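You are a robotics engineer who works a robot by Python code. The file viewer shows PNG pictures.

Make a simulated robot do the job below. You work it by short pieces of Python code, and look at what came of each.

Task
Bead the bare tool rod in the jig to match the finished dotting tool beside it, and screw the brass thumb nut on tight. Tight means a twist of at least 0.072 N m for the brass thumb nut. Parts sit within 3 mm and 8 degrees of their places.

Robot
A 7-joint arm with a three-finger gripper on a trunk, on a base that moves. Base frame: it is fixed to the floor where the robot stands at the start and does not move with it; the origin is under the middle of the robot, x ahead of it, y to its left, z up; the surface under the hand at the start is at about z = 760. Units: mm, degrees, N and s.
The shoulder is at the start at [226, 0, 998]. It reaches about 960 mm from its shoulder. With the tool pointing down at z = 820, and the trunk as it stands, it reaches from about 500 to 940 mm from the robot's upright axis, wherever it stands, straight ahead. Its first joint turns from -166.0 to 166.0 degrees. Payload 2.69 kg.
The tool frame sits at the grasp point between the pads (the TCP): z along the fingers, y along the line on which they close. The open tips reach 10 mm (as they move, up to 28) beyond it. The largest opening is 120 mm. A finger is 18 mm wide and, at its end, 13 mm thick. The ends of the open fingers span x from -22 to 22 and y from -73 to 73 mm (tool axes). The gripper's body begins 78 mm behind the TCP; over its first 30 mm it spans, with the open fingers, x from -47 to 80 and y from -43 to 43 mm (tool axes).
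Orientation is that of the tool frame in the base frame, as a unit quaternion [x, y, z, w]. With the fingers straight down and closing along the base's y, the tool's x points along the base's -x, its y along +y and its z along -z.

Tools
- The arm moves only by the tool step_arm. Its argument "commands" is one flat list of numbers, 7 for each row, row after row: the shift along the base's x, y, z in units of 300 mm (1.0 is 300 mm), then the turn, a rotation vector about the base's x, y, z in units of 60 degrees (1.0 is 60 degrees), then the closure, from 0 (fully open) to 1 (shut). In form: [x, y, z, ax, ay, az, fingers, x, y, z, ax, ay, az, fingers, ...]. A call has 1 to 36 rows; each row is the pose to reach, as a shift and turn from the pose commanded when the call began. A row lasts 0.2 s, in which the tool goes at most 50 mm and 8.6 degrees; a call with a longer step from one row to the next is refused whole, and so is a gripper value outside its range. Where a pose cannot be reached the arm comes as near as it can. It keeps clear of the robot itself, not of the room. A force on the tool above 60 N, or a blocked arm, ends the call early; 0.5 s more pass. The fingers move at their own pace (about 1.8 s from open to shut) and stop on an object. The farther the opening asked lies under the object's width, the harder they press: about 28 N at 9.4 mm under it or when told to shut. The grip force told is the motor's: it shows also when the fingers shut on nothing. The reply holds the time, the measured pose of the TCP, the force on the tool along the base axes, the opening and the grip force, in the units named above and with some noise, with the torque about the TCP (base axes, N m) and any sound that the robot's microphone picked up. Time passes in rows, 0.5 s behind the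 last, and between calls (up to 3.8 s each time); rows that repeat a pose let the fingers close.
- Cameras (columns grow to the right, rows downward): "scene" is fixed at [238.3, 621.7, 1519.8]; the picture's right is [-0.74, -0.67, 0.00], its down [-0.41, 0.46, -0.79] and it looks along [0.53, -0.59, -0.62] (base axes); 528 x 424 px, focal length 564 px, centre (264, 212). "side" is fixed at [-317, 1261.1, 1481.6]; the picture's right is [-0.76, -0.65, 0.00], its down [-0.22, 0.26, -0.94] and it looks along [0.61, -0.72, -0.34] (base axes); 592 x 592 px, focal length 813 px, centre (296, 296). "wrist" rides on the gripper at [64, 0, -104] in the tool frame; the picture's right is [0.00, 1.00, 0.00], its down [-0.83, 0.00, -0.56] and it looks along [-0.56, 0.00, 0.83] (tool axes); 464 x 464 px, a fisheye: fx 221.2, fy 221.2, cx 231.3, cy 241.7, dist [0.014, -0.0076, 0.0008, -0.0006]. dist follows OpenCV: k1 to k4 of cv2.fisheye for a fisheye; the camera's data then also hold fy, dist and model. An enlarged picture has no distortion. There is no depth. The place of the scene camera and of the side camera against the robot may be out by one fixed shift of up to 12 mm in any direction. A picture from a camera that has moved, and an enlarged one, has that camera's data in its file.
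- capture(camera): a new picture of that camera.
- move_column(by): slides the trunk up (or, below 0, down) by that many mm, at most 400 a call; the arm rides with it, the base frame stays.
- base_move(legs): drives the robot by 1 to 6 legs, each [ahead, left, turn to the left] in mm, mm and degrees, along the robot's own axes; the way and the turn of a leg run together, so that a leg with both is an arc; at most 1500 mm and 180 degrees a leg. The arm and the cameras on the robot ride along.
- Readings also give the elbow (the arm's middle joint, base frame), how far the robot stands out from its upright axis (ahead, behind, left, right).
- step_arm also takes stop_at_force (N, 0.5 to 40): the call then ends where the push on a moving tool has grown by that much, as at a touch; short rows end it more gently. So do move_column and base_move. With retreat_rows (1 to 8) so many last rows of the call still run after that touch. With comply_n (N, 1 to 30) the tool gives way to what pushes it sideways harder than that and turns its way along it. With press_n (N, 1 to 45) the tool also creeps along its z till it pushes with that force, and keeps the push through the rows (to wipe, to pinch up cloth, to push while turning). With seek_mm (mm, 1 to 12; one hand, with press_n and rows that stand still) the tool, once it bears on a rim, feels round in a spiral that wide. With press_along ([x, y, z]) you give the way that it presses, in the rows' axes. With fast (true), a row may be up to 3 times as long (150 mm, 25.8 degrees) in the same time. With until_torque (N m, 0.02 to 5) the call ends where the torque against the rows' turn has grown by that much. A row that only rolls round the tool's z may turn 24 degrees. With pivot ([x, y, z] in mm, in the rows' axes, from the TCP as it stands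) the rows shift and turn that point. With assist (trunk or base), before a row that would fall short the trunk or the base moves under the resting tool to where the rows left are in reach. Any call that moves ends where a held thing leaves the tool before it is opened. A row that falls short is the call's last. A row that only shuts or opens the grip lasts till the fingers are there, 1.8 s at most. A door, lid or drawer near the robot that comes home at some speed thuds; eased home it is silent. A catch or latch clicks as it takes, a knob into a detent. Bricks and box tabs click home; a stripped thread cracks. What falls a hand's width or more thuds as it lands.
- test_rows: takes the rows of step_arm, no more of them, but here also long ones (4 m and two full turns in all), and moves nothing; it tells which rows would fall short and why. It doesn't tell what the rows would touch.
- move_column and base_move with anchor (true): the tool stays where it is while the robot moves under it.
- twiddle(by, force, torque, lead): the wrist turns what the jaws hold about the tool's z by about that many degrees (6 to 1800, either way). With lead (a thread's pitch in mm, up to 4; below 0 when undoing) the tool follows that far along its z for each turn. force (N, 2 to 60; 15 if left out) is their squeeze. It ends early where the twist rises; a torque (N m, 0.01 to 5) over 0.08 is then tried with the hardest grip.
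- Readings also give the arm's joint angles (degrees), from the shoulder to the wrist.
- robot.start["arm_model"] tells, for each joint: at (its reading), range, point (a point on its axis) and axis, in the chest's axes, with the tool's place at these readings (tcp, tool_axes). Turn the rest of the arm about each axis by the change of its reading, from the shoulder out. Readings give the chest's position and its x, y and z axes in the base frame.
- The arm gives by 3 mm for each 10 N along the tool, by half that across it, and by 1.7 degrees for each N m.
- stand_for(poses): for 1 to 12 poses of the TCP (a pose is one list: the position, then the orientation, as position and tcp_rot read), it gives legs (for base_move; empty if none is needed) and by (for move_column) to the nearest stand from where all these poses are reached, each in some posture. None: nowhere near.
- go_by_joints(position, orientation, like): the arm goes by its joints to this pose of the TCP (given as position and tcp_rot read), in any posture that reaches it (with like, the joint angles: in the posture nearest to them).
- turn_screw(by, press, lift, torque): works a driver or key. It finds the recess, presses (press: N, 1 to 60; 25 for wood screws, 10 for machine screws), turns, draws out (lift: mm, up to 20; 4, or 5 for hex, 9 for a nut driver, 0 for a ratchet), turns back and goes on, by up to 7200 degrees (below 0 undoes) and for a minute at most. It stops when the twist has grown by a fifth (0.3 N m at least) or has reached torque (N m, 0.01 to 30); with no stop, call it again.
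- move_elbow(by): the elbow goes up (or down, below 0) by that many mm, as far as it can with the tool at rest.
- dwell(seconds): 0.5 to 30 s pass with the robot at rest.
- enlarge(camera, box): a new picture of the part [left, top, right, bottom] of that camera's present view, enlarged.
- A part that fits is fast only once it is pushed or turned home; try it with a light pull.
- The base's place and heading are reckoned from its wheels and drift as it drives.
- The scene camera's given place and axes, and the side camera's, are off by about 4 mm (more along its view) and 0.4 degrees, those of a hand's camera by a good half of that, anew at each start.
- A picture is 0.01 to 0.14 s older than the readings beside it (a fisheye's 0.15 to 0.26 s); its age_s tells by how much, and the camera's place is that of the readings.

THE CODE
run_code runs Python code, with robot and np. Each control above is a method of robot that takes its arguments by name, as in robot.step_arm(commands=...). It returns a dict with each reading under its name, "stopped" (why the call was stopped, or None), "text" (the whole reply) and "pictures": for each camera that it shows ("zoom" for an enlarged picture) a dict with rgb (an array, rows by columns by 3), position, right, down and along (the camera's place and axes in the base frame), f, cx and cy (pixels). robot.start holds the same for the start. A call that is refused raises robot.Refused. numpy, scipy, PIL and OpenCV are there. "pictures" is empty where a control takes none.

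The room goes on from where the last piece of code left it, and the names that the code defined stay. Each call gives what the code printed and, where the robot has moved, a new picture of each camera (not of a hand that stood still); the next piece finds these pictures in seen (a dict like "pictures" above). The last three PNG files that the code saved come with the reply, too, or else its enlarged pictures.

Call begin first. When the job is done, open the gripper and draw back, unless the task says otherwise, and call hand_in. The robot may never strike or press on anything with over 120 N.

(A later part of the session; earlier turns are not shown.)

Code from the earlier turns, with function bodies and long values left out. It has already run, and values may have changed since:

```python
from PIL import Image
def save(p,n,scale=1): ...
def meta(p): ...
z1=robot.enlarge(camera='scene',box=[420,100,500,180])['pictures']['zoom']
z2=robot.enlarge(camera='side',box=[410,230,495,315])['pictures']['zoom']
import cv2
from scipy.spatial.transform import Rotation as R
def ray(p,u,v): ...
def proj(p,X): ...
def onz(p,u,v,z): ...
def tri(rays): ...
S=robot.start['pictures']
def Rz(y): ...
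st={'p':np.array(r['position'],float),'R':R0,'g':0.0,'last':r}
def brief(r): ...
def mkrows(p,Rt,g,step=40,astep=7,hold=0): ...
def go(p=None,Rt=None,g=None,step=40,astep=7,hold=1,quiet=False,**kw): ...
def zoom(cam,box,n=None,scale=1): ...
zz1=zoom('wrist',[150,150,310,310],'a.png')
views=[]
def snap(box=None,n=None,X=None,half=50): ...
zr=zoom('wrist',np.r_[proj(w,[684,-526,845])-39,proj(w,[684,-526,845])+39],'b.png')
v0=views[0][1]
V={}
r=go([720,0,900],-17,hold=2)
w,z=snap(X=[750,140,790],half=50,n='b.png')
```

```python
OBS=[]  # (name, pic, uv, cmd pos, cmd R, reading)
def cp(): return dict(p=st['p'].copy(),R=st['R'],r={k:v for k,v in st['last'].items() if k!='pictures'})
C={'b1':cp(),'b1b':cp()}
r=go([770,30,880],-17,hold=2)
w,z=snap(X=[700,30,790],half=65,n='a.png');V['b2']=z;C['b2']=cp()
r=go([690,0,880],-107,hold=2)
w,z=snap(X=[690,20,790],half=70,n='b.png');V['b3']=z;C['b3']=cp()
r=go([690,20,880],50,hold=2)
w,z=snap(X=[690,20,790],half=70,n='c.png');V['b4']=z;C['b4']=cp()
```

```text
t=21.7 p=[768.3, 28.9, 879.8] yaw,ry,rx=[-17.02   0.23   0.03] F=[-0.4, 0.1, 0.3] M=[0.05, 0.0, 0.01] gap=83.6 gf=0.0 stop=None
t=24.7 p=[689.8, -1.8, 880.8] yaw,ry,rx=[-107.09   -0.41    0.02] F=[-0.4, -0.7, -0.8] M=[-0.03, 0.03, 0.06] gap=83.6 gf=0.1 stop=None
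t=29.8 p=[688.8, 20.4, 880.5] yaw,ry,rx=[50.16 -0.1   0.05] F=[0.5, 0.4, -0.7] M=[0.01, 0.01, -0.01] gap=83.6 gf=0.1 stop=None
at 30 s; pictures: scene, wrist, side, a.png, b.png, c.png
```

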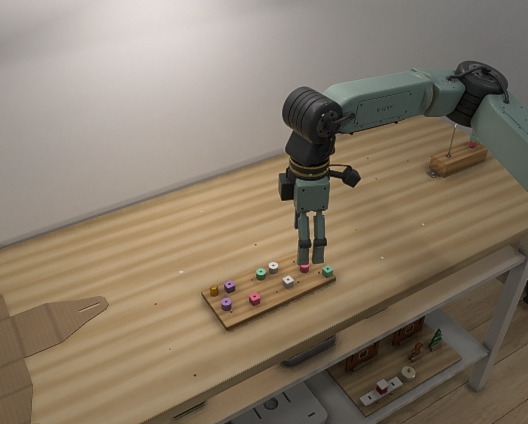

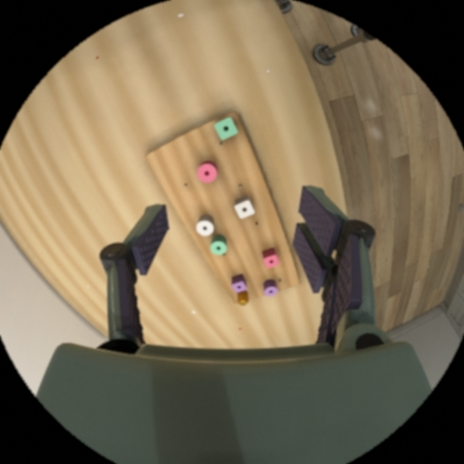

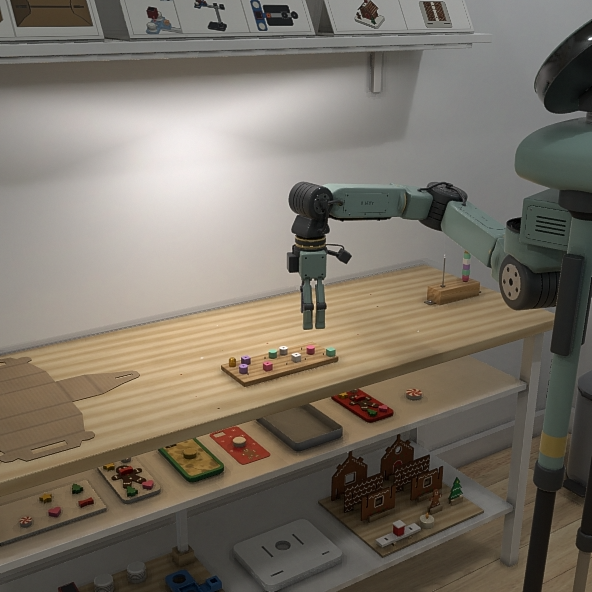

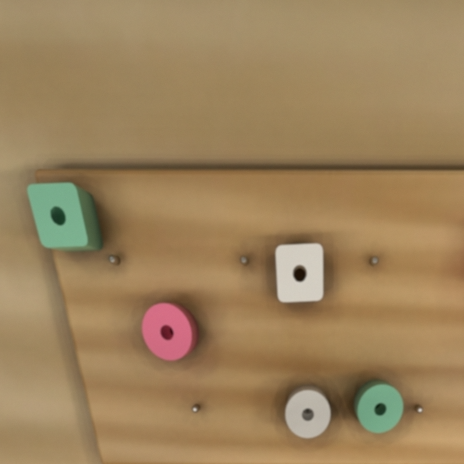

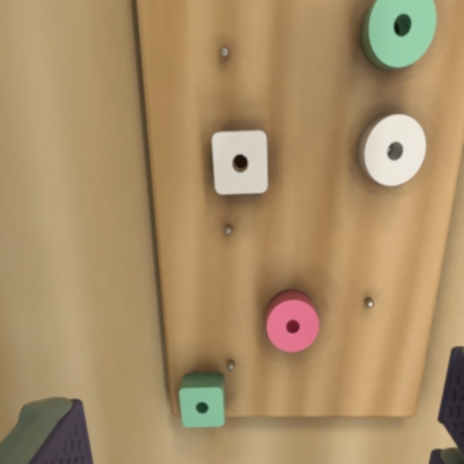

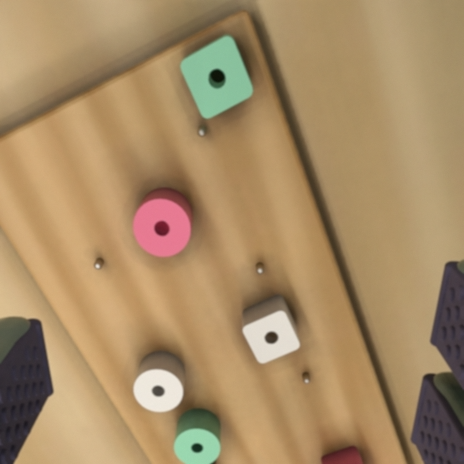

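```python
from scipy.optimize import least_squares
np.set_printoptions(precision=3,suppress=True,linewidth=150)
def camR(p): return np.array([p['right'],p['down'],p['along']]).T
for k in ['b1','b2','b3','b4']:
    rr=C[k]['r'];Rm=R.from_quat(rr['tcp_rot']).as_matrix()
    print(k,Rm.T@(V[k]['position']-np.array(rr['position'])),(Rm.T@camR(V[k])).T.ravel(), 'vs cmd',C[k]['R'].inv().apply(V[k]['position']-C[k]['p']))
obs={'b1':dict(gq=(66,186.5),pc=(195.5,331),wq=(391,257.5),wc=(381.5,437),p1=(123.5,230),p2=(306.5,231),p3=(213,421)),
'b2':dict(gq=(58,216),pc=(167,332),wq=(300,273),wc=(308,414.5),gc=(380.5,409),p1=(114,259.5),p2=(244,260.5),p3=(195.5,408)),
'b3':dict(gq=(202,407.5),pc=(292.5,326.5),wq=(240,162.5),wc=(395,151),gc=(403,25),p1=(231,365),p2=(228,230),p3=(369.5,302)),
'b4':dict(gq=(217,78),pc=(162,228.5),wq=(271.5,337.5),wc=(158,391),gc=(197,447.5),p1=(202,131),p2=(260,268),p3=(98.5,263))}
for n in ['gq','pc','wq','wc','gc','p1','p2','p3']:
    print(n,tri([ray(V[k],*obs[k][n]) for k in obs if n in obs[k]]))
```

```text
b1 [  62.886   -1.596 -102.536] [ 0.004  1.     0.    -0.831  0.003 -0.556 -0.556  0.002  0.831] vs cmd [  64.37    -4.936 -103.4  ]
b2 [  64.16    -1.905 -102.746] [ 0.007  1.    -0.    -0.831  0.006 -0.556 -0.556  0.004  0.831] vs cmd [  65.058   -3.368 -102.8  ]
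b3 [  62.424    0.112 -103.649] [ 0.004  1.     0.002 -0.83   0.005 -0.557 -0.557  0.001  0.83 ] vs cmd [  60.391   -0.164 -104.6  ]
b4 [  64.598   -1.268 -103.716] [ 0.004  1.    -0.001 -0.831  0.003 -0.556 -0.556  0.003  0.831] vs cmd [  65.247   -0.183 -104.1  ]
gq (array([662.757, -21.256, 790.863]), [0.59, 0.26, 0.47, 1.31])
pc (array([701.93 ,  -1.592, 791.928]), [0.7, 0.15, 0.85, 1.69])
wq (array([699.212,  48.885, 790.718]), [0.86, 0.37, 1.16, 2.11])
wc (array([742.654,  39.007, 792.632]), [0.88, 0.21, 1.28, 2.29])
gc (array([748.864,  66.592, 791.224]), [0.43, 1.95, 2.36])
p1 (array([676.139, -12.992, 779.076]), [0.63, 0.25, 0.61, 1.43])
p2 (array([689.426,  31.134, 778.702]), [0.86, 0.5, 0.86, 1.95])
p3 (array([729.499,  -4.936, 779.903]), [0.76, 0.25, 0.89, 1.81])
at 30 s; pictures: none, as the robot has not moved
```

```python
CP=np.array([64.,0,-104]);CR=np.array([[0.004,1,0],[-0.8313,0.0035,-0.5559],[-0.5559,0.0024,0.8313]]).T
def tray(p,u,v):
    d=np.array([(u-p['cx'])/p['f'],(v-p['cy'])/p['f'],1.]);d=CR@d;return d/np.linalg.norm(d)
def tpl(p,u,v,ax,val):
    d=tray(p,u,v);return CP+d*(val-CP[ax])/d[ax]
save(zz1,'a.png',2)
print(meta(zz1))
print('single tip near',tpl(zz1,202,161,0,9),tpl(zz1,202,161,1,-8.9))
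print('single tip far',tpl(zz1,203,226,0,-9),tpl(zz1,203,226,1,-8.9))
print('near tip near',tpl(zz1,280,109,0,22),tpl(zz1,280,109,1,8.9))
print('far tip near',tpl(zz1,276,210,0,-4),tpl(zz1,276,210,1,8.9))
print('far tip far',tpl(zz1,274,268,0,-22),tpl(zz1,274,268,1,8.9))
def ba(names,views_,obs,use='cam'):
    pass
keys=list(obs);names=['gq','pc','wq','wc','gc','p1','p2','p3']
X0=np.array([tri([ray(V[k],*obs[k][n]) for k in obs if n in obs[k]])[0] for n in names])
def res(x):
    dc=x[:3];dr=R.from_rotvec(x[3:6],degrees=True).as_matrix();X=x[6:6+24].reshape(-1,3);E=x[30:].reshape(-1,6);out=[dc/2.5,x[3:6]/0.3,(E[:,:3]/0.7).ravel(),(E[:,3:]/0.15).ravel()]
    for i,k in enumerate(keys):
        Rm=R.from_quat(C[k]['r']['tcp_rot']).as_matrix()
        pos=V[k]['position']+Rm@dc+E[i,:3];Rc=R.from_rotvec(E[i,3:],degrees=True).as_matrix()@Rm@dr@Rm.T@camR(V[k])
        for j,n in enumerate(names):
            if n in obs[k]:
                q=Rc.T@(X[j]-pos);out.append((np.array([V[k]['cx'],V[k]['cy']])+V[k]['f']*q[:2]/q[2]-obs[k][n])/0.6)
    out.append((X[:5,2]-X[:5,2].mean())/0.1)
    return np.concatenate(out)
s=least_squares(res,np.r_[np.zeros(6),X0.ravel(),np.zeros(24)])
print(s.cost,s.x[:6]);print(s.x[6:30].reshape(-1,3));print(s.x[30:].reshape(-1,6))
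```

```text
{'position': array([ 545.1,  -97.3, 1188.6]), 'right': array([-0.008,  1.   ,  0.003]), 'down': array([0.832, 0.005, 0.555]), 'along': array([ 0.555,  0.006, -0.832]), 'f': 577.8, 'cx': 235.8, 'cy': 268.5, 'age_s': 0.243}
single tip near [ 9.    -7.774 24.054] [ 1.037 -8.9   42.594]
single tip far [-9.    -8.056 24.631] [-16.648  -8.9    38.106]
near tip near [22.    10.037 22.825] [26.756  8.9    8.463]
far tip near [-4.   10.33 24.02] [5.414 8.9   6.297]
far tip far [-22.     10.618  24.908] [-8.088  8.9    4.055]
16.29159291759472 [ 0.453 -0.769 -0.035  0.022 -0.09   0.086]
[[662.534 -21.738 791.235]
 [701.788  -2.283 791.267]
 [699.055  48.28  791.228]
 [742.951  38.442 791.27 ]
 [749.185  65.936 791.251]
 [675.907 -13.549 779.148]
 [689.288  30.598 778.906]
 [729.543  -5.727 778.887]]
[[-0.147  0.241 -0.754  0.006  0.078  0.082]
 [ 0.181  0.354  0.623  0.054  0.007 -0.015]
 [-0.269 -0.195 -0.172 -0.075  0.037  0.362]
 [ 0.235 -0.399  0.302  0.018 -0.046 -0.451]]
at 30 s; pictures: a.png
```

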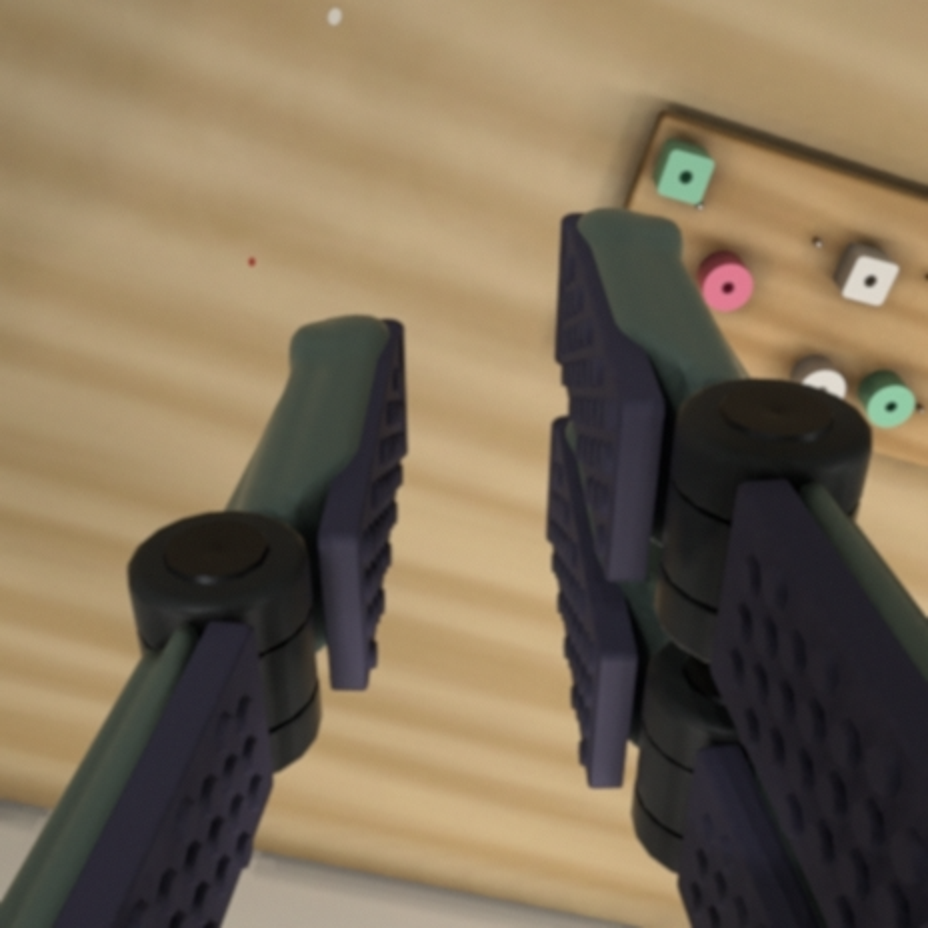

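```python
CP=np.array([64.,-1.4,-103.2])
def tproj(p,X):
    q=(np.asarray(X,float)-CP)@CR
    return np.stack([p['cx']+p['f']*q[...,0]/q[...,2],p['cy']+p['f']*q[...,1]/q[...,2]],-1)
W0=S['wrist']
def wbox(Xt,half=39):
    q=(np.asarray(Xt,float)-CP)@CR
    p=dict(W0);p['position']=np.zeros(3);p['right']=np.array([1.,0,0]);p['down']=np.array([0,1.,0]);p['along']=np.array([0,0,1.])
    c=proj(p,q);return [c[0]-half,c[1]-half,c[0]+half,c[1]+half]
def tz(Xt,half=39,n=None,scale=1): return zoom('wrist',wbox(Xt,half),n,scale)
def rect(p,zt,cx=0,cy=0,half=20,s=16):
    # top-down picture on tool plane z=zt: columns = tool +y, rows = tool -x
    n=int(2*half*s);a=(np.arange(n)+0.5)/s-half
    Y,Xn=np.meshgrid(cy+a,cx-a)
    uv=tproj(p,np.stack([Xn,Y,np.full_like(Y,zt)],-1)).astype(np.float32)
    im=cv2.remap(np.asarray(p['rgb'],np.uint8),uv[...,0],uv[...,1],cv2.INTER_CUBIC)
    return im,Xn,Y
def hole(p,zt,cx=0,cy=0,rad=5):
    for it in range(3):
        im,X,Y=rect(p,zt,cx,cy,8,16);g=cv2.GaussianBlur(im.astype(np.float32),(0,0),1.5).mean(2)
        rr=np.hypot(X-cx,Y-cy)
        top=np.median(g[(rr>4)&(rr<6)]);lo=np.percentile(g[rr<rad],8)
        m=(g<top-0.35*(top-lo))&(rr<rad)
        nl,lab,stt,cen=cv2.connectedComponentsWithStats(m.astype(np.uint8))
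        k=1+np.argmax(stt[1:,4]);m=(lab==k).astype(np.uint8)
        cs,_=cv2.findContours(m,cv2.RETR_EXTERNAL,cv2.CHAIN_APPROX_NONE);m=cv2.fillPoly(m*0,[cv2.convexHull(cs[0])],1)>0
        cx,cy=X[m].mean(),Y[m].mean();rad=3.6
    return np.array([cx,cy,2*np.sqrt(m.sum()/np.pi)/16])
def showrect(p,zt,n,cx=0,cy=0,half=20,marks=()):
    s=16;im,X,Y=rect(p,zt,cx,cy,half,s);im=im.copy()
    def px(x,y): return int(round((y-cy+half)*s)),int(round((cx-x+half)*s))
    for t in range(-60,61,5):
        cv2.line(im,px(t,-1+cy-half+1),px(t,cy-half+1.5),(255,255,0),1);cv2.line(im,px(cx+half,t),px(cx+half-1.5,t),(255,255,0),1)
        cv2.putText(im,str(t),(px(t,cy-half+1.6)[0],px(t,0)[1]+4),0,0.4,(255,255,0));cv2.putText(im,str(t),(px(0,t)[0]-6,px(cx+half-2.5,0)[1]),0,0.4,(255,255,0))
    cv2.drawMarker(im,px(0,0),(0,255,255),cv2.MARKER_CROSS,30,1)
    for (x,y,rad) in marks: cv2.circle(im,px(x,y),int(rad*s),(0,0,255),1)
    Image.fromarray(im).save(n)
ZB=791.2
B=dict(pc=np.array([701.8,-2.3]),gq=np.array([662.5,-21.7]),wq=np.array([699.1,48.3]),gc=np.array([749.2,65.9]))
r=go([*B['pc'],870],-17,g=1-32/120,hold=2)
r=go([*B['pc'],832],hold=2,step=20)
zt=st['p'][2]+0.5-ZB
z=tz([0,0,zt],n='a.png');h=hole(z,zt);print(h);showrect(z,zt,'b.png',marks=[(h[0],h[1],h[2]/2),(h[0],h[1],9)])
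```

```text
t=32.3 p=[701.5, -2.8, 871.8] yaw,ry,rx=[-17.022  -0.079  -0.244] F=[-0.2, 0.1, -0.3] M=[-0.01, -0.03, 0.01] gap=32.4 gf=0.1 stop=None
t=33.2 p=[703.0, -4.1, 832.3] yaw,ry,rx=[-16.795  -0.097  -0.13 ] F=[-0.5, 0.4, -0.4] M=[-0.02, -0.05, 0.0] gap=32.4 gf=0.0 stop=None
[2.739 1.719 4.772]
at 33 s; pictures: scene, wrist, side, a.png, b.png
```

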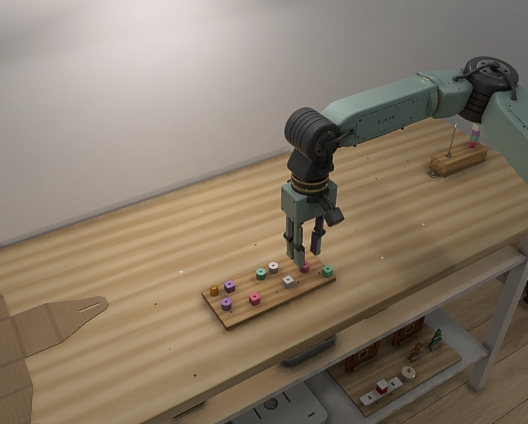

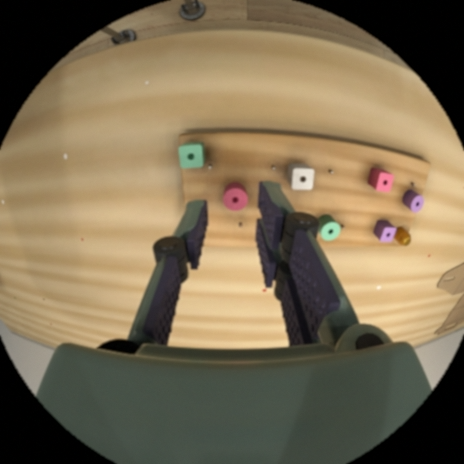

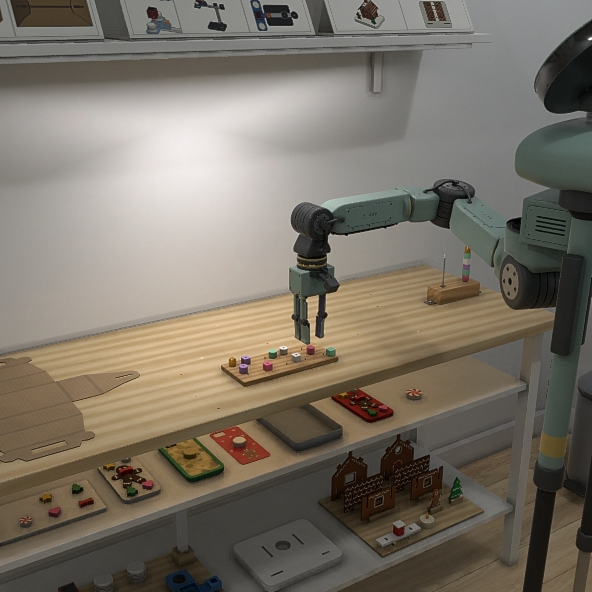

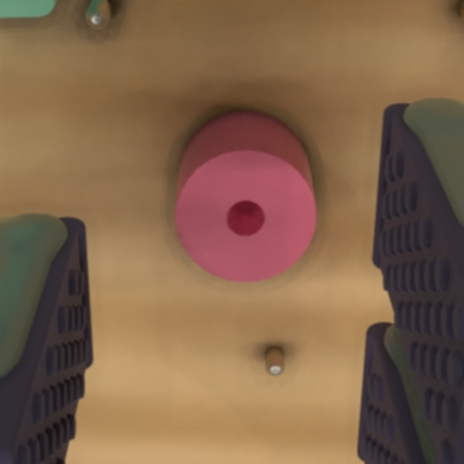

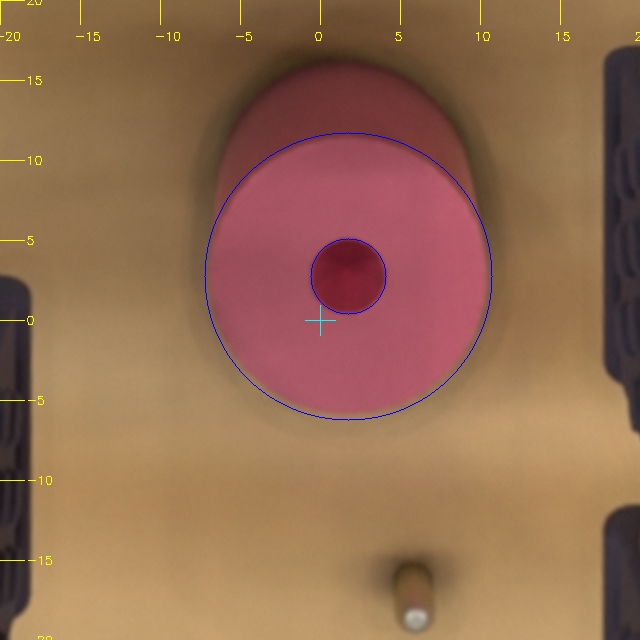

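```python
def tshift(dx,dy,dz=0):
    v=st['R'].apply([dx,dy,0]);return st['p']+v+np.array([0,0,dz])
r=go(tshift(2.2,1.7,-10),hold=1)
r=go(tshift(0,0,-13),hold=2,step=7,stop_at_force=5)
zt=st['p'][2]+0.5-ZB
z=tz([0,0,zt],n='a.png');h=hole(z,zt);print(zt,h);showrect(z,zt,'b.png',marks=[(h[0],h[1],h[2]/2),(h[0],h[1],9)])
zs=zoom('side',[285,315,335,365],'c.png')
```

```text
t=34.0 p=[701.7, 0.3, 822.3] yaw,ry,rx=[-16.909  -0.097  -0.13 ] F=[-0.3, -0.9, -0.4] M=[-0.01, 0.01, 0.01] gap=32.4 gf=0.1 stop=None
t=35.1 p=[700.2, 0.7, 809.5] yaw,ry,rx=[-16.795  -0.097  -0.13 ] F=[-0.3, -0.1, -0.7] M=[0.01, 0.01, 0.01] gap=32.4 gf=0.0 stop=None
18.299999999999955 [ 0.118 -1.102  4.755]
at 35 s; pictures: scene, wrist, side, a.png, b.png, c.png
```

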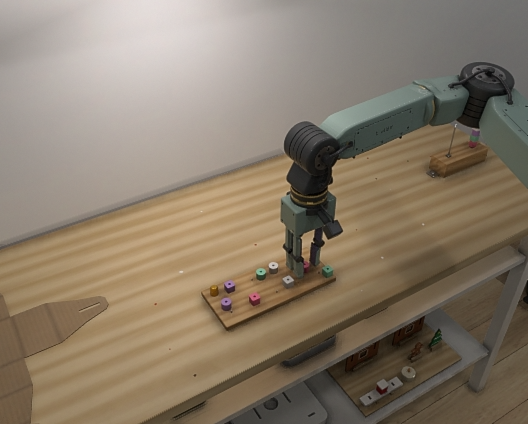

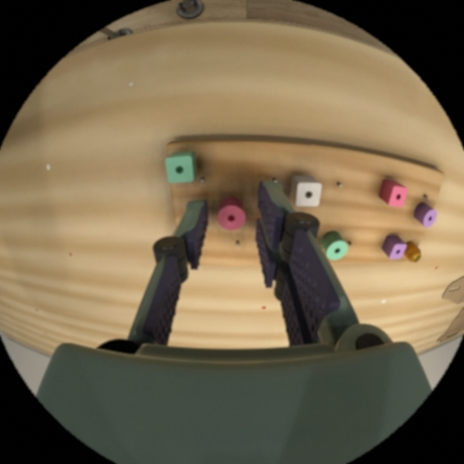

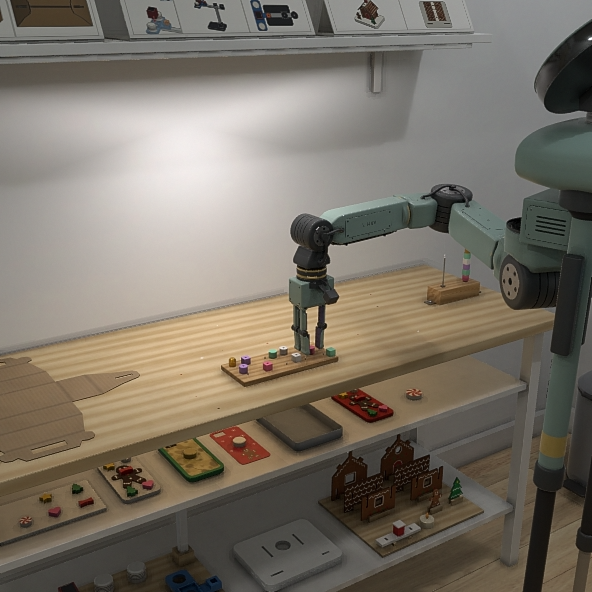

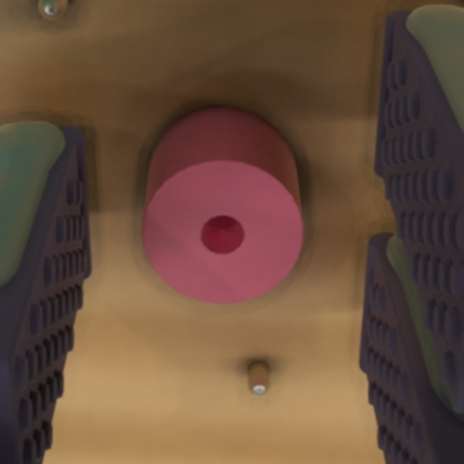

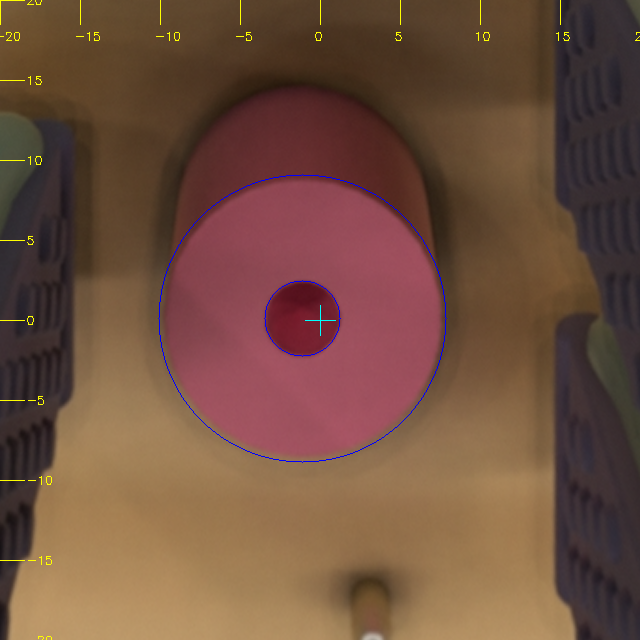

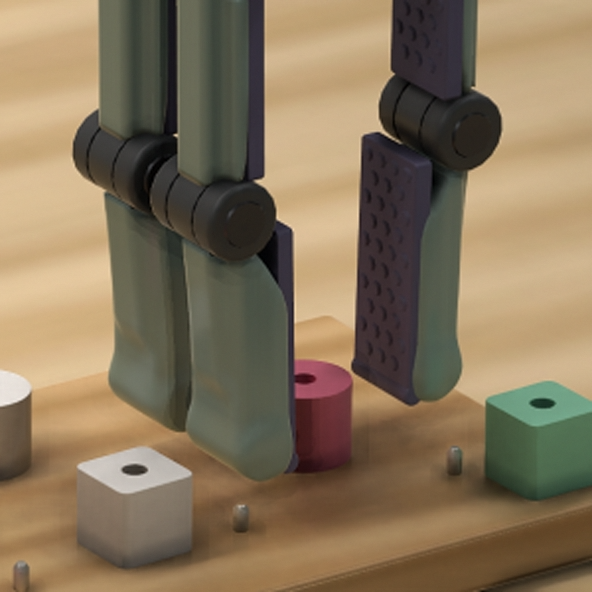

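```python
r=go(tshift(0,-0.9,-4.3),hold=2,step=7,stop_at_force=5)
zt=st['p'][2]+0.5-ZB
z=tz([0,0,zt]);h=hole(z,zt);print(zt,h)
r=go(g=1-21/120,hold=1)
z=tz([0,0,zt]);h=hole(z,zt);print(zt,h)
r=go(g=1-11/120,hold=3);print(r['text'])
z=tz([0,0,zt],n='a.png');h=hole(z,zt);print(zt,h);showrect(z,zt,'b.png',marks=[(h[0],h[1],h[2]/2),(h[0],h[1],8.8)])
```

```text
t=35.9 p=[700.3, -2.6, 805.4] yaw,ry,rx=[-16.909  -0.097  -0.13 ] F=[0.1, -1.2, 0.5] M=[0.02, 0.02, -0.02] gap=32.4 gf=0.1 stop=None
14.0 [0.812 1.09  4.717]
t=36.7 p=[700.3, -2.6, 805.4] yaw,ry,rx=[-16.909  -0.097  -0.13 ] F=[0.6, 0.3, 0.2] M=[0.0, -0.01, 0.0] gap=20.8 gf=0.0 stop=None
14.0 [0.649 0.514 4.809]
t=38.1 p=[700.3, -2.6, 805.4] yaw,ry,rx=[-16.909  -0.097  -0.13 ] F=[0.0, 1.0, -1.0] M=[0.0, 0.03, 0.02] gap=18.3 gf=17.1 stop=None
clock: 38.1
position: [700.3, -2.6, 805.4]
tcp_rot: [0.147, 0.989, -0.001, 0.001]
force: [0.0, 1.0, -1.0]
mean force: [-0.03, 0.04, -0.06]
moment: [0.0, 0.03, 0.02]
finger_gap: 18.3
gripper_force: 17.1
joint angles: [38.2, 98.3, -88.9, 113.5, -82.0, 87.8, -87.8]
elbow: [576.0, -342.2, 1051.0]
joints allow a turn about the tool's z of: [260.0, -80.0]
trunk travel left (down, up): [-575.0, 38.0]
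robot x, y, heading: [46.0, -152.2, -0.1]
stands out: [703.0, 306.0, 306.0, 306.0]
chest position: [173.0, -149.6, 997.7]
chest axes: [[1.0, 0.0016, 0.0], [-0.0016, 1.0, 0.0], [0.0, 0.0, 1.0]]
14.0 [ 0.851 -1.73   6.474]
at 38 s; pictures: scene, wrist, side, a.png, b.png
```

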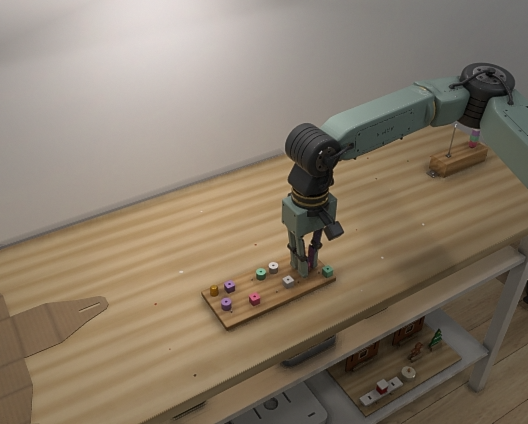

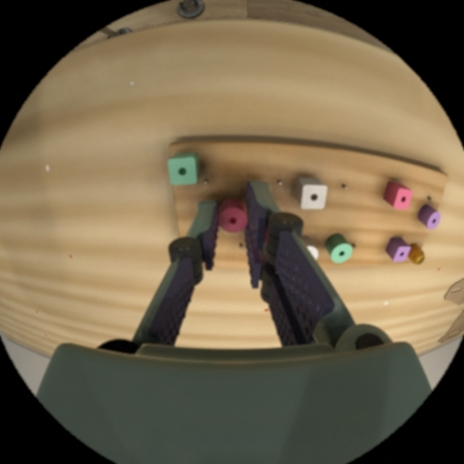

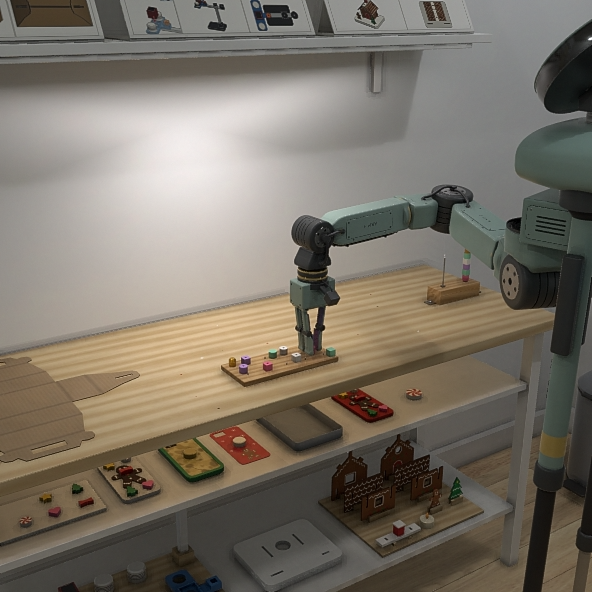

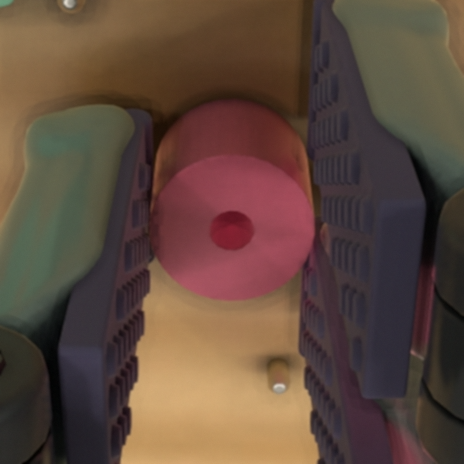

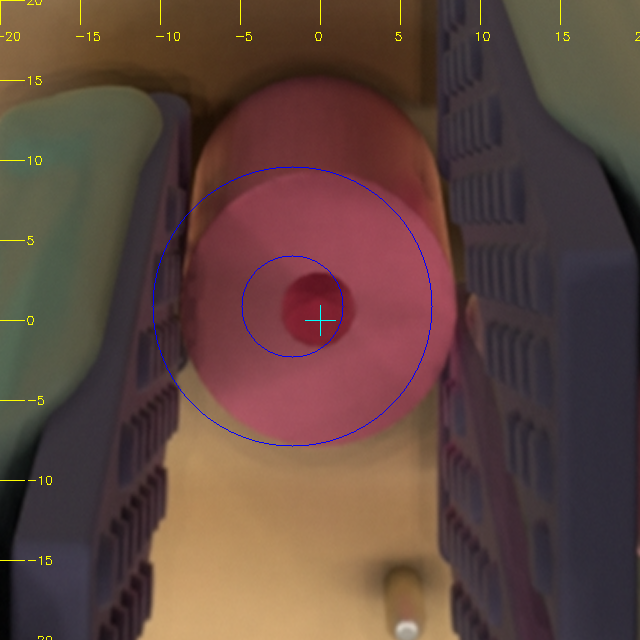

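```python
from scipy.ndimage import map_coordinates,gaussian_filter
def circfit(p,zt,cx,cy,r0,srch=2.0,angs=None,sign=+1):
    s=16;half=r0+srch+2
    im,X,Y=rect(p,zt,cx,cy,half,s);L=np.log(im.astype(np.float32)+10).mean(2);L=gaussian_filter(L,1.5)
    gy,gx=np.gradient(L)   # rows: -x, cols: +y
    a=np.radians(np.arange(0,360,4) if angs is None else angs)
    def score(q):
        row=(half-(q[0]-cx)-q[2]*np.cos(a))*s-0.5;col=(half+(q[1]-cy)+q[2]*np.sin(a))*s-0.5
        gr=-map_coordinates(gy,[row,col],order=1)*np.cos(a)+map_coordinates(gx,[row,col],order=1)*np.sin(a)
        gr=gr*sign if sign else np.abs(gr)
        return np.mean(np.sign(gr)*np.sqrt(np.abs(gr)))
    best=max(((score([cx+i,cy+j,r0]),cx+i,cy+j) for i in np.arange(-srch,srch+.01,0.2) for j in np.arange(-srch,srch+.01,0.2)))
    from scipy.optimize import minimize
    q0=np.array([best[1],best[2],r0])
    o=minimize(lambda q:-score(q),q0,method='Nelder-Mead',options=dict(initial_simplex=np.vstack([q0,q0+np.eye(3)*0.15]),xatol=0.005,fatol=1e-6))
    return np.array([o.x[0],o.x[1],2*o.x[2]])
def hole(p,zt,cx=0,cy=0,srch=3.5): return circfit(p,zt,cx,cy,2.35,srch)
ZT=14.0
print(hole(z,ZT))
r=go(tshift(0,0,12),step=3,hold=1,stop_at_force=6)
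r=go(tshift(0,0,60),step=20,hold=2)
z=tz([0,0,ZT],n='a.png');h=hole(z,ZT);print(h);showrect(z,ZT,'b.png',marks=[(h[0],h[1],h[2]/2),(h[0],h[1],8.7)])
c=proj(S['side'],st['p']+[6,-8,-25]);zs=zoom('side',[c[0]-30,c[1]-30,c[0]+30,c[1]+30],'c.png')
```

```text
[ 0.638 -0.116  4.586]
t=39.5 p=[699.6, -2.3, 817.8] yaw,ry,rx=[-16.909  -0.097  -0.13 ] F=[0.6, 0.0, -0.6] M=[0.0, 0.0, -0.01] gap=18.3 gf=17.2 stop=None
t=40.5 p=[700.2, -2.2, 878.1] yaw,ry,rx=[-16.795   0.017  -0.113] F=[-0.5, 0.4, 0.3] M=[0.0, -0.03, 0.03] gap=18.3 gf=16.6 stop=None
[ 0.654 -0.102  4.465]
at 41 s; pictures: scene, wrist, side, a.png, b.png, c.png
```

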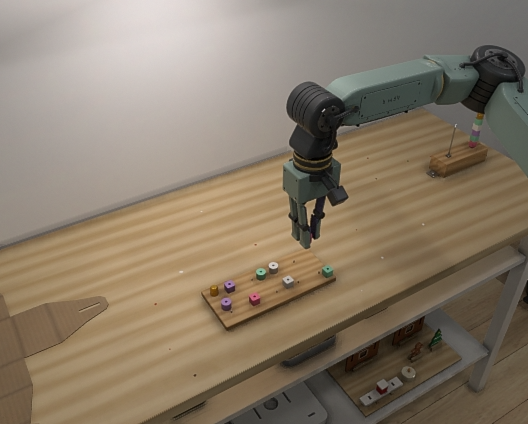

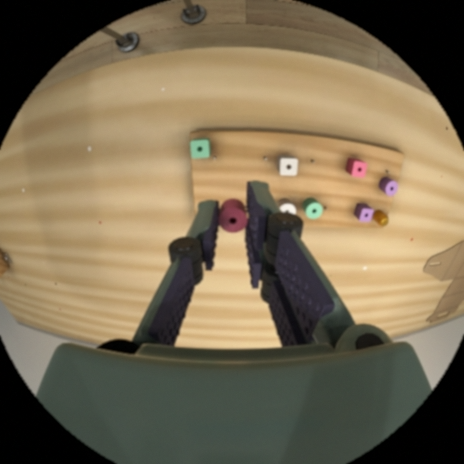

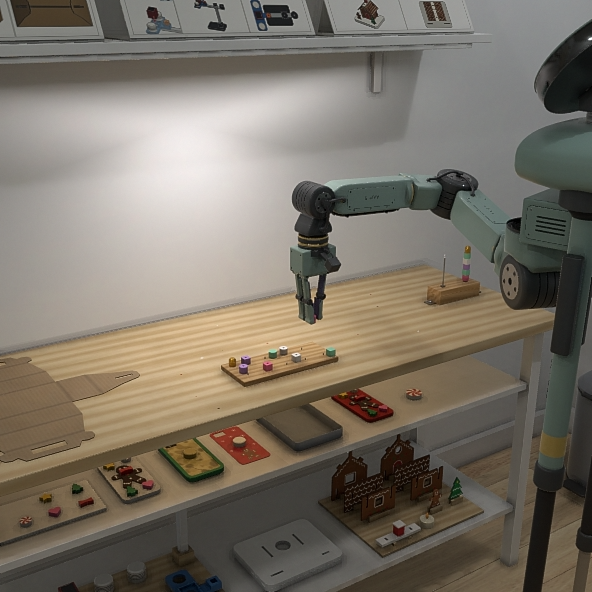

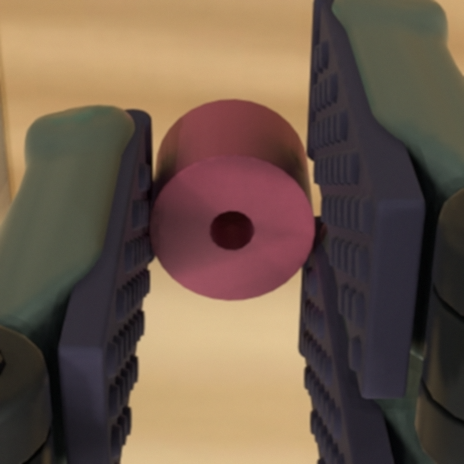

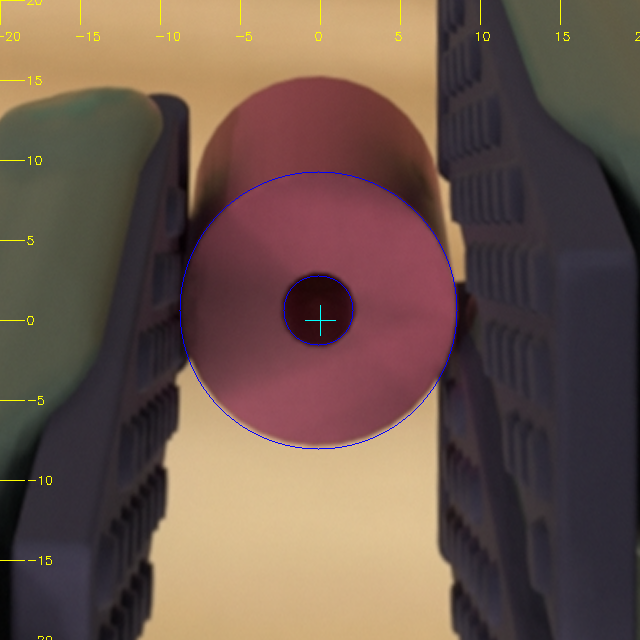

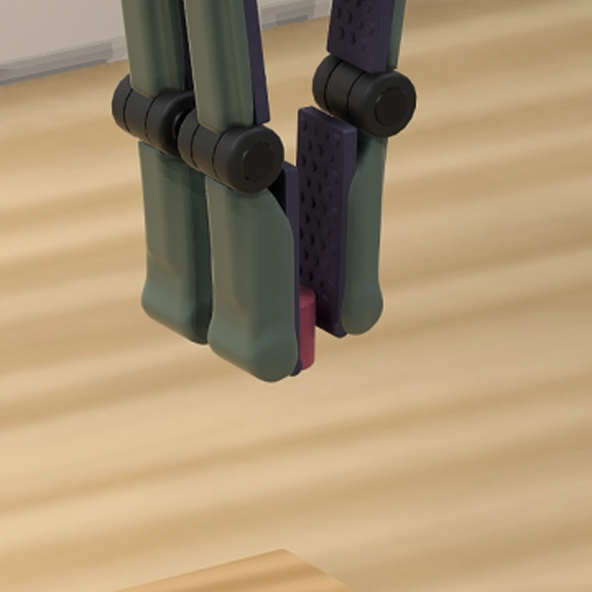

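```python
ROD=np.array([675.0,-512.5]);ZBASE=800.3;ZTIP=884.0
r=go([700,-100,965],-30)
r=go([*ROD,965],-107,hold=1)
r=go([*ROD,945],step=10,hold=2)
def rodlook(n='a.png'):
    zb=st['p'][2]+0.5-ZBASE;zt=st['p'][2]+0.5-ZTIP
    z=tz([0,0,min(zt,60)+10],half=45,n=n,scale=2)
    return z
z=rodlook();print(meta(z))
c=proj(S['side'],np.r_[ROD+[9,-13],897]);zs=zoom('side',[c[0]-25,c[1]-25,c[0]+25,c[1]+25],'b.png')
c=proj(S['scene'],np.r_[ROD+[9,-13],897]);zc=zoom('scene',[c[0]-25,c[1]-25,c[0]+25,c[1]+25],'c.png')
```

```text
t=41.9 p=[697.1, -100.3, 966.1] yaw,ry,rx=[-29.656   0.     -0.   ] F=[-0.2, 0.3, -0.2] M=[0.01, 0.01, -0.01] gap=18.3 gf=17.5 stop=None
t=44.7 p=[675.1, -514.0, 967.0] yaw,ry,rx=[-107.086   -0.068   -0.092] F=[-0.2, 0.2, 0.2] M=[0.05, 0.02, -0.03] gap=18.3 gf=17.0 stop=None
t=45.5 p=[674.3, -513.2, 946.3] yaw,ry,rx=[-106.993    0.024   -0.16 ] F=[-1.4, -0.8, -0.7] M=[-0.02, 0.01, 0.01] gap=18.3 gf=16.6 stop=None
{'position': array([ 692.2, -454.4, 1049.8]), 'right': array([ 0.958, -0.288,  0.001]), 'down': array([-0.24 , -0.794,  0.558]), 'along': array([-0.16 , -0.535, -0.83 ]), 'f': 1047.7, 'cx': 223.0, 'cy': 495.6, 'age_s': 0.238}
at 46 s; pictures: scene, wrist, side, a.png, b.png, c.png
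```

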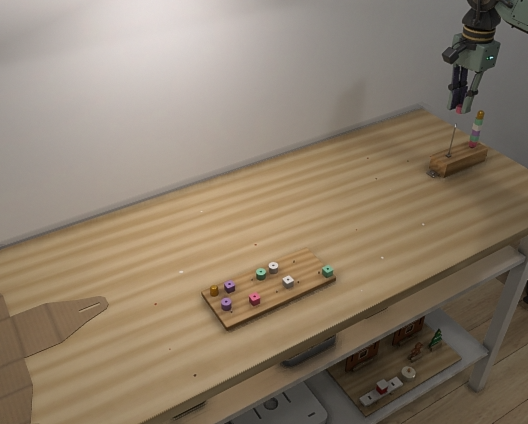

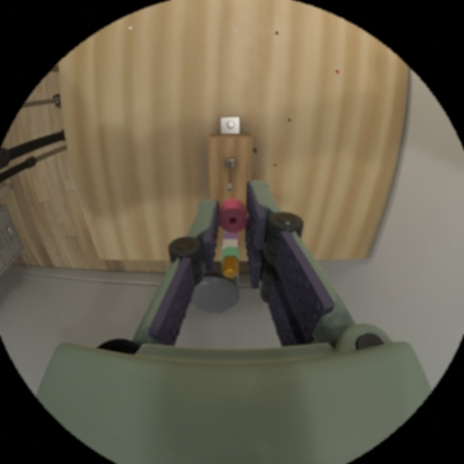

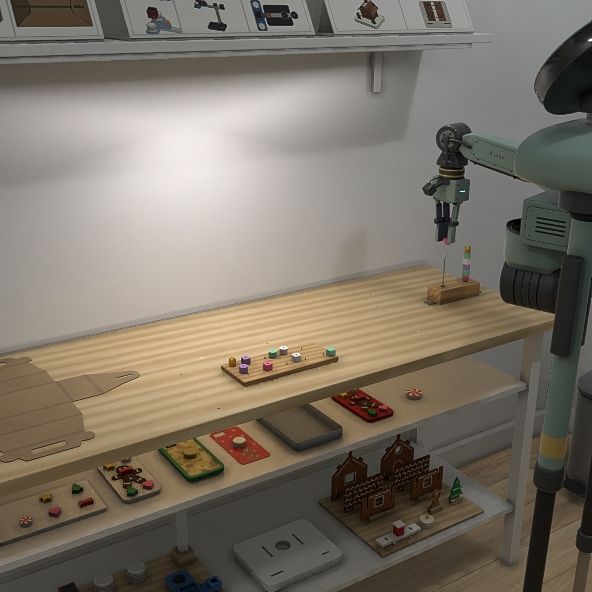

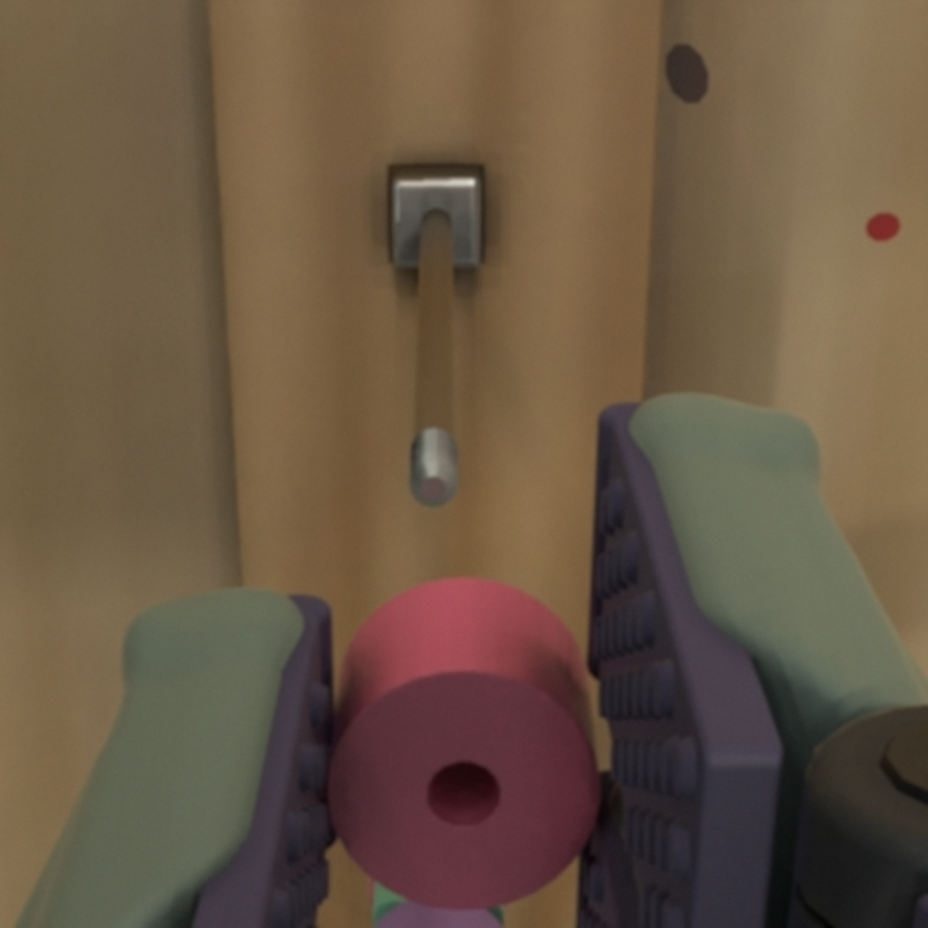

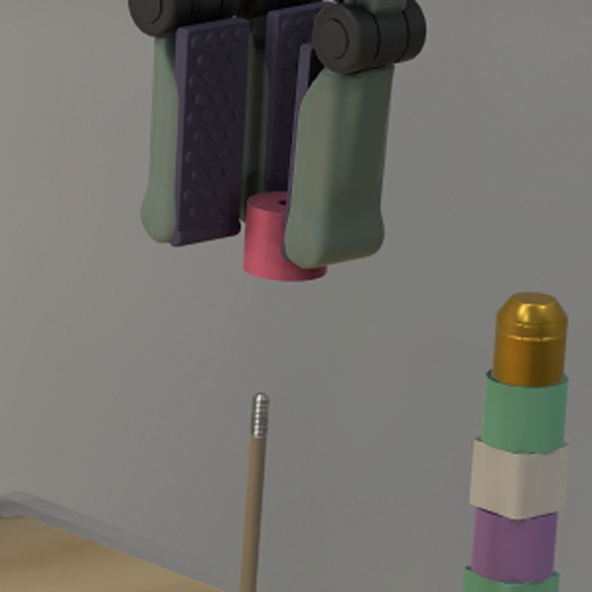

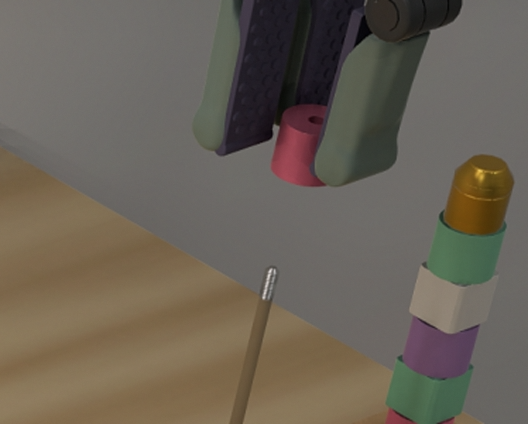

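```python
zc_=st['p'][2]+0.5
print('base tool',tpl(z,436.5/2,224/2,2,zc_-ZBASE),'tip tool',tpl(z,433.5/2,487/2,2,zc_-ZTIP),'hole',hole(z,ZT))
def ext_off(p,uv_rod,uv_bead,X):
    # horizontal offset of the bead from the rod, across the view; returns normal n and n.(bead-rod), and height difference
    o,d1=ray(p,*uv_rod);_,d2=ray(p,*uv_bead)
    D=np.linalg.norm((X-o)[:2]);P1=o+d1*D/np.linalg.norm(d1[:2]);P2=o+d2*D/np.linalg.norm(d2[:2])
    n=np.array([d1[1],-d1[0],0]);n/=np.linalg.norm(n)
    return st['R'].inv().apply(n)[:2],n@(P2-P1),P2[2]-P1[2]
X=np.r_[ROD+[9,-13],880]
print(ext_off(zs,(261,394),(287,202),X),ext_off(zs,(261,394),(286,269),X),ext_off(zs,(261,394),(248.5,590),X))
print(ext_off(zc,(272,268),(316,120),X),ext_off(zc,(272,268),(237.5,422),X))
print('rod length',ext_off(z2,(230,385),(244,170),X),ext_off(z1,(205,291),(242,125),X))
print('model',[ext_off(z2,(386,362),uv,np.array([661,-602,880])) [2] for uv in [(388,321),(391,285),(393,244),(396,205),(399,165)]])
```

```text
base tool [  3.618  -2.22  145.2  ] tip tool [ 3.262 -2.152 61.5  ] hole [ 0.678 -0.09   4.494]
(array([-0.724, -0.69 ]), np.float64(2.887752121889228), np.float64(43.502293438020615)) (array([-0.724, -0.69 ]), np.float64(3.604169680395632), np.float64(28.48713205219906)) (array([-0.724, -0.69 ]), np.float64(0.03662910123677126), np.float64(-44.88350355174475))
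(array([-0.616, -0.788]), np.float64(2.220687847586887), np.float64(44.87385806954239)) (array([-0.616, -0.788]), np.float64(0.5088560413212744), np.float64(-48.23216446994377))
rod length (array([-0.724, -0.69 ]), np.float64(0.03763416030380292), np.float64(84.24032036867072)) (array([-0.615, -0.788]), np.float64(-0.9628189281360241), np.float64(84.56375422041992))
model [np.float64(16.515795337352642), np.float64(30.980869831562927), np.float64(47.33948546982117), np.float64(62.85068292912683), np.float64(78.67945247044338)]
at 46 s; pictures: none, as the robot has not moved
```

```python
ZB=787.5;ZT=17.8;ZTIP=885.5;ZBASE=801.1
print(hole(z,ZT))
zref=z
r=go(tshift(5.4,-2.1,-20),step=7,hold=2,stop_at_force=3)
z=rodlook();print(meta(z))
def exts(dz=890,half=25,sc=1):
    c=proj(S['side'],np.r_[ROD+[9,-13],dz]);zs=zoom('side',[c[0]-half,c[1]-half,c[0]+half,c[1]+half],'b.png',sc)
    c=proj(S['scene'],np.r_[ROD+[9,-13],dz]);zc=zoom('scene',[c[0]-half,c[1]-half,c[0]+half,c[1]+half],'c.png',sc)
    return zs,zc
zs,zc=exts(885,15)
```

```text
[-1.378 -0.053  4.64 ]
t=47.0 p=[673.6, -508.5, 926.2] yaw,ry,rx=[-106.993    0.024   -0.16 ] F=[0.6, -0.5, -0.7] M=[-0.01, -0.01, 0.03] gap=18.3 gf=17.3 stop=None
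{'position': array([ 692.6, -448.5, 1029.2]), 'right': array([ 0.957, -0.289,  0.002]), 'down': array([-0.241, -0.794,  0.557]), 'along': array([-0.159, -0.534, -0.83 ]), 'f': 1065.9, 'cx': 222.8, 'cy': 452.3, 'age_s': 0.239}
at 47 s; pictures: scene, wrist, side, a.png, b.png, c.png
```

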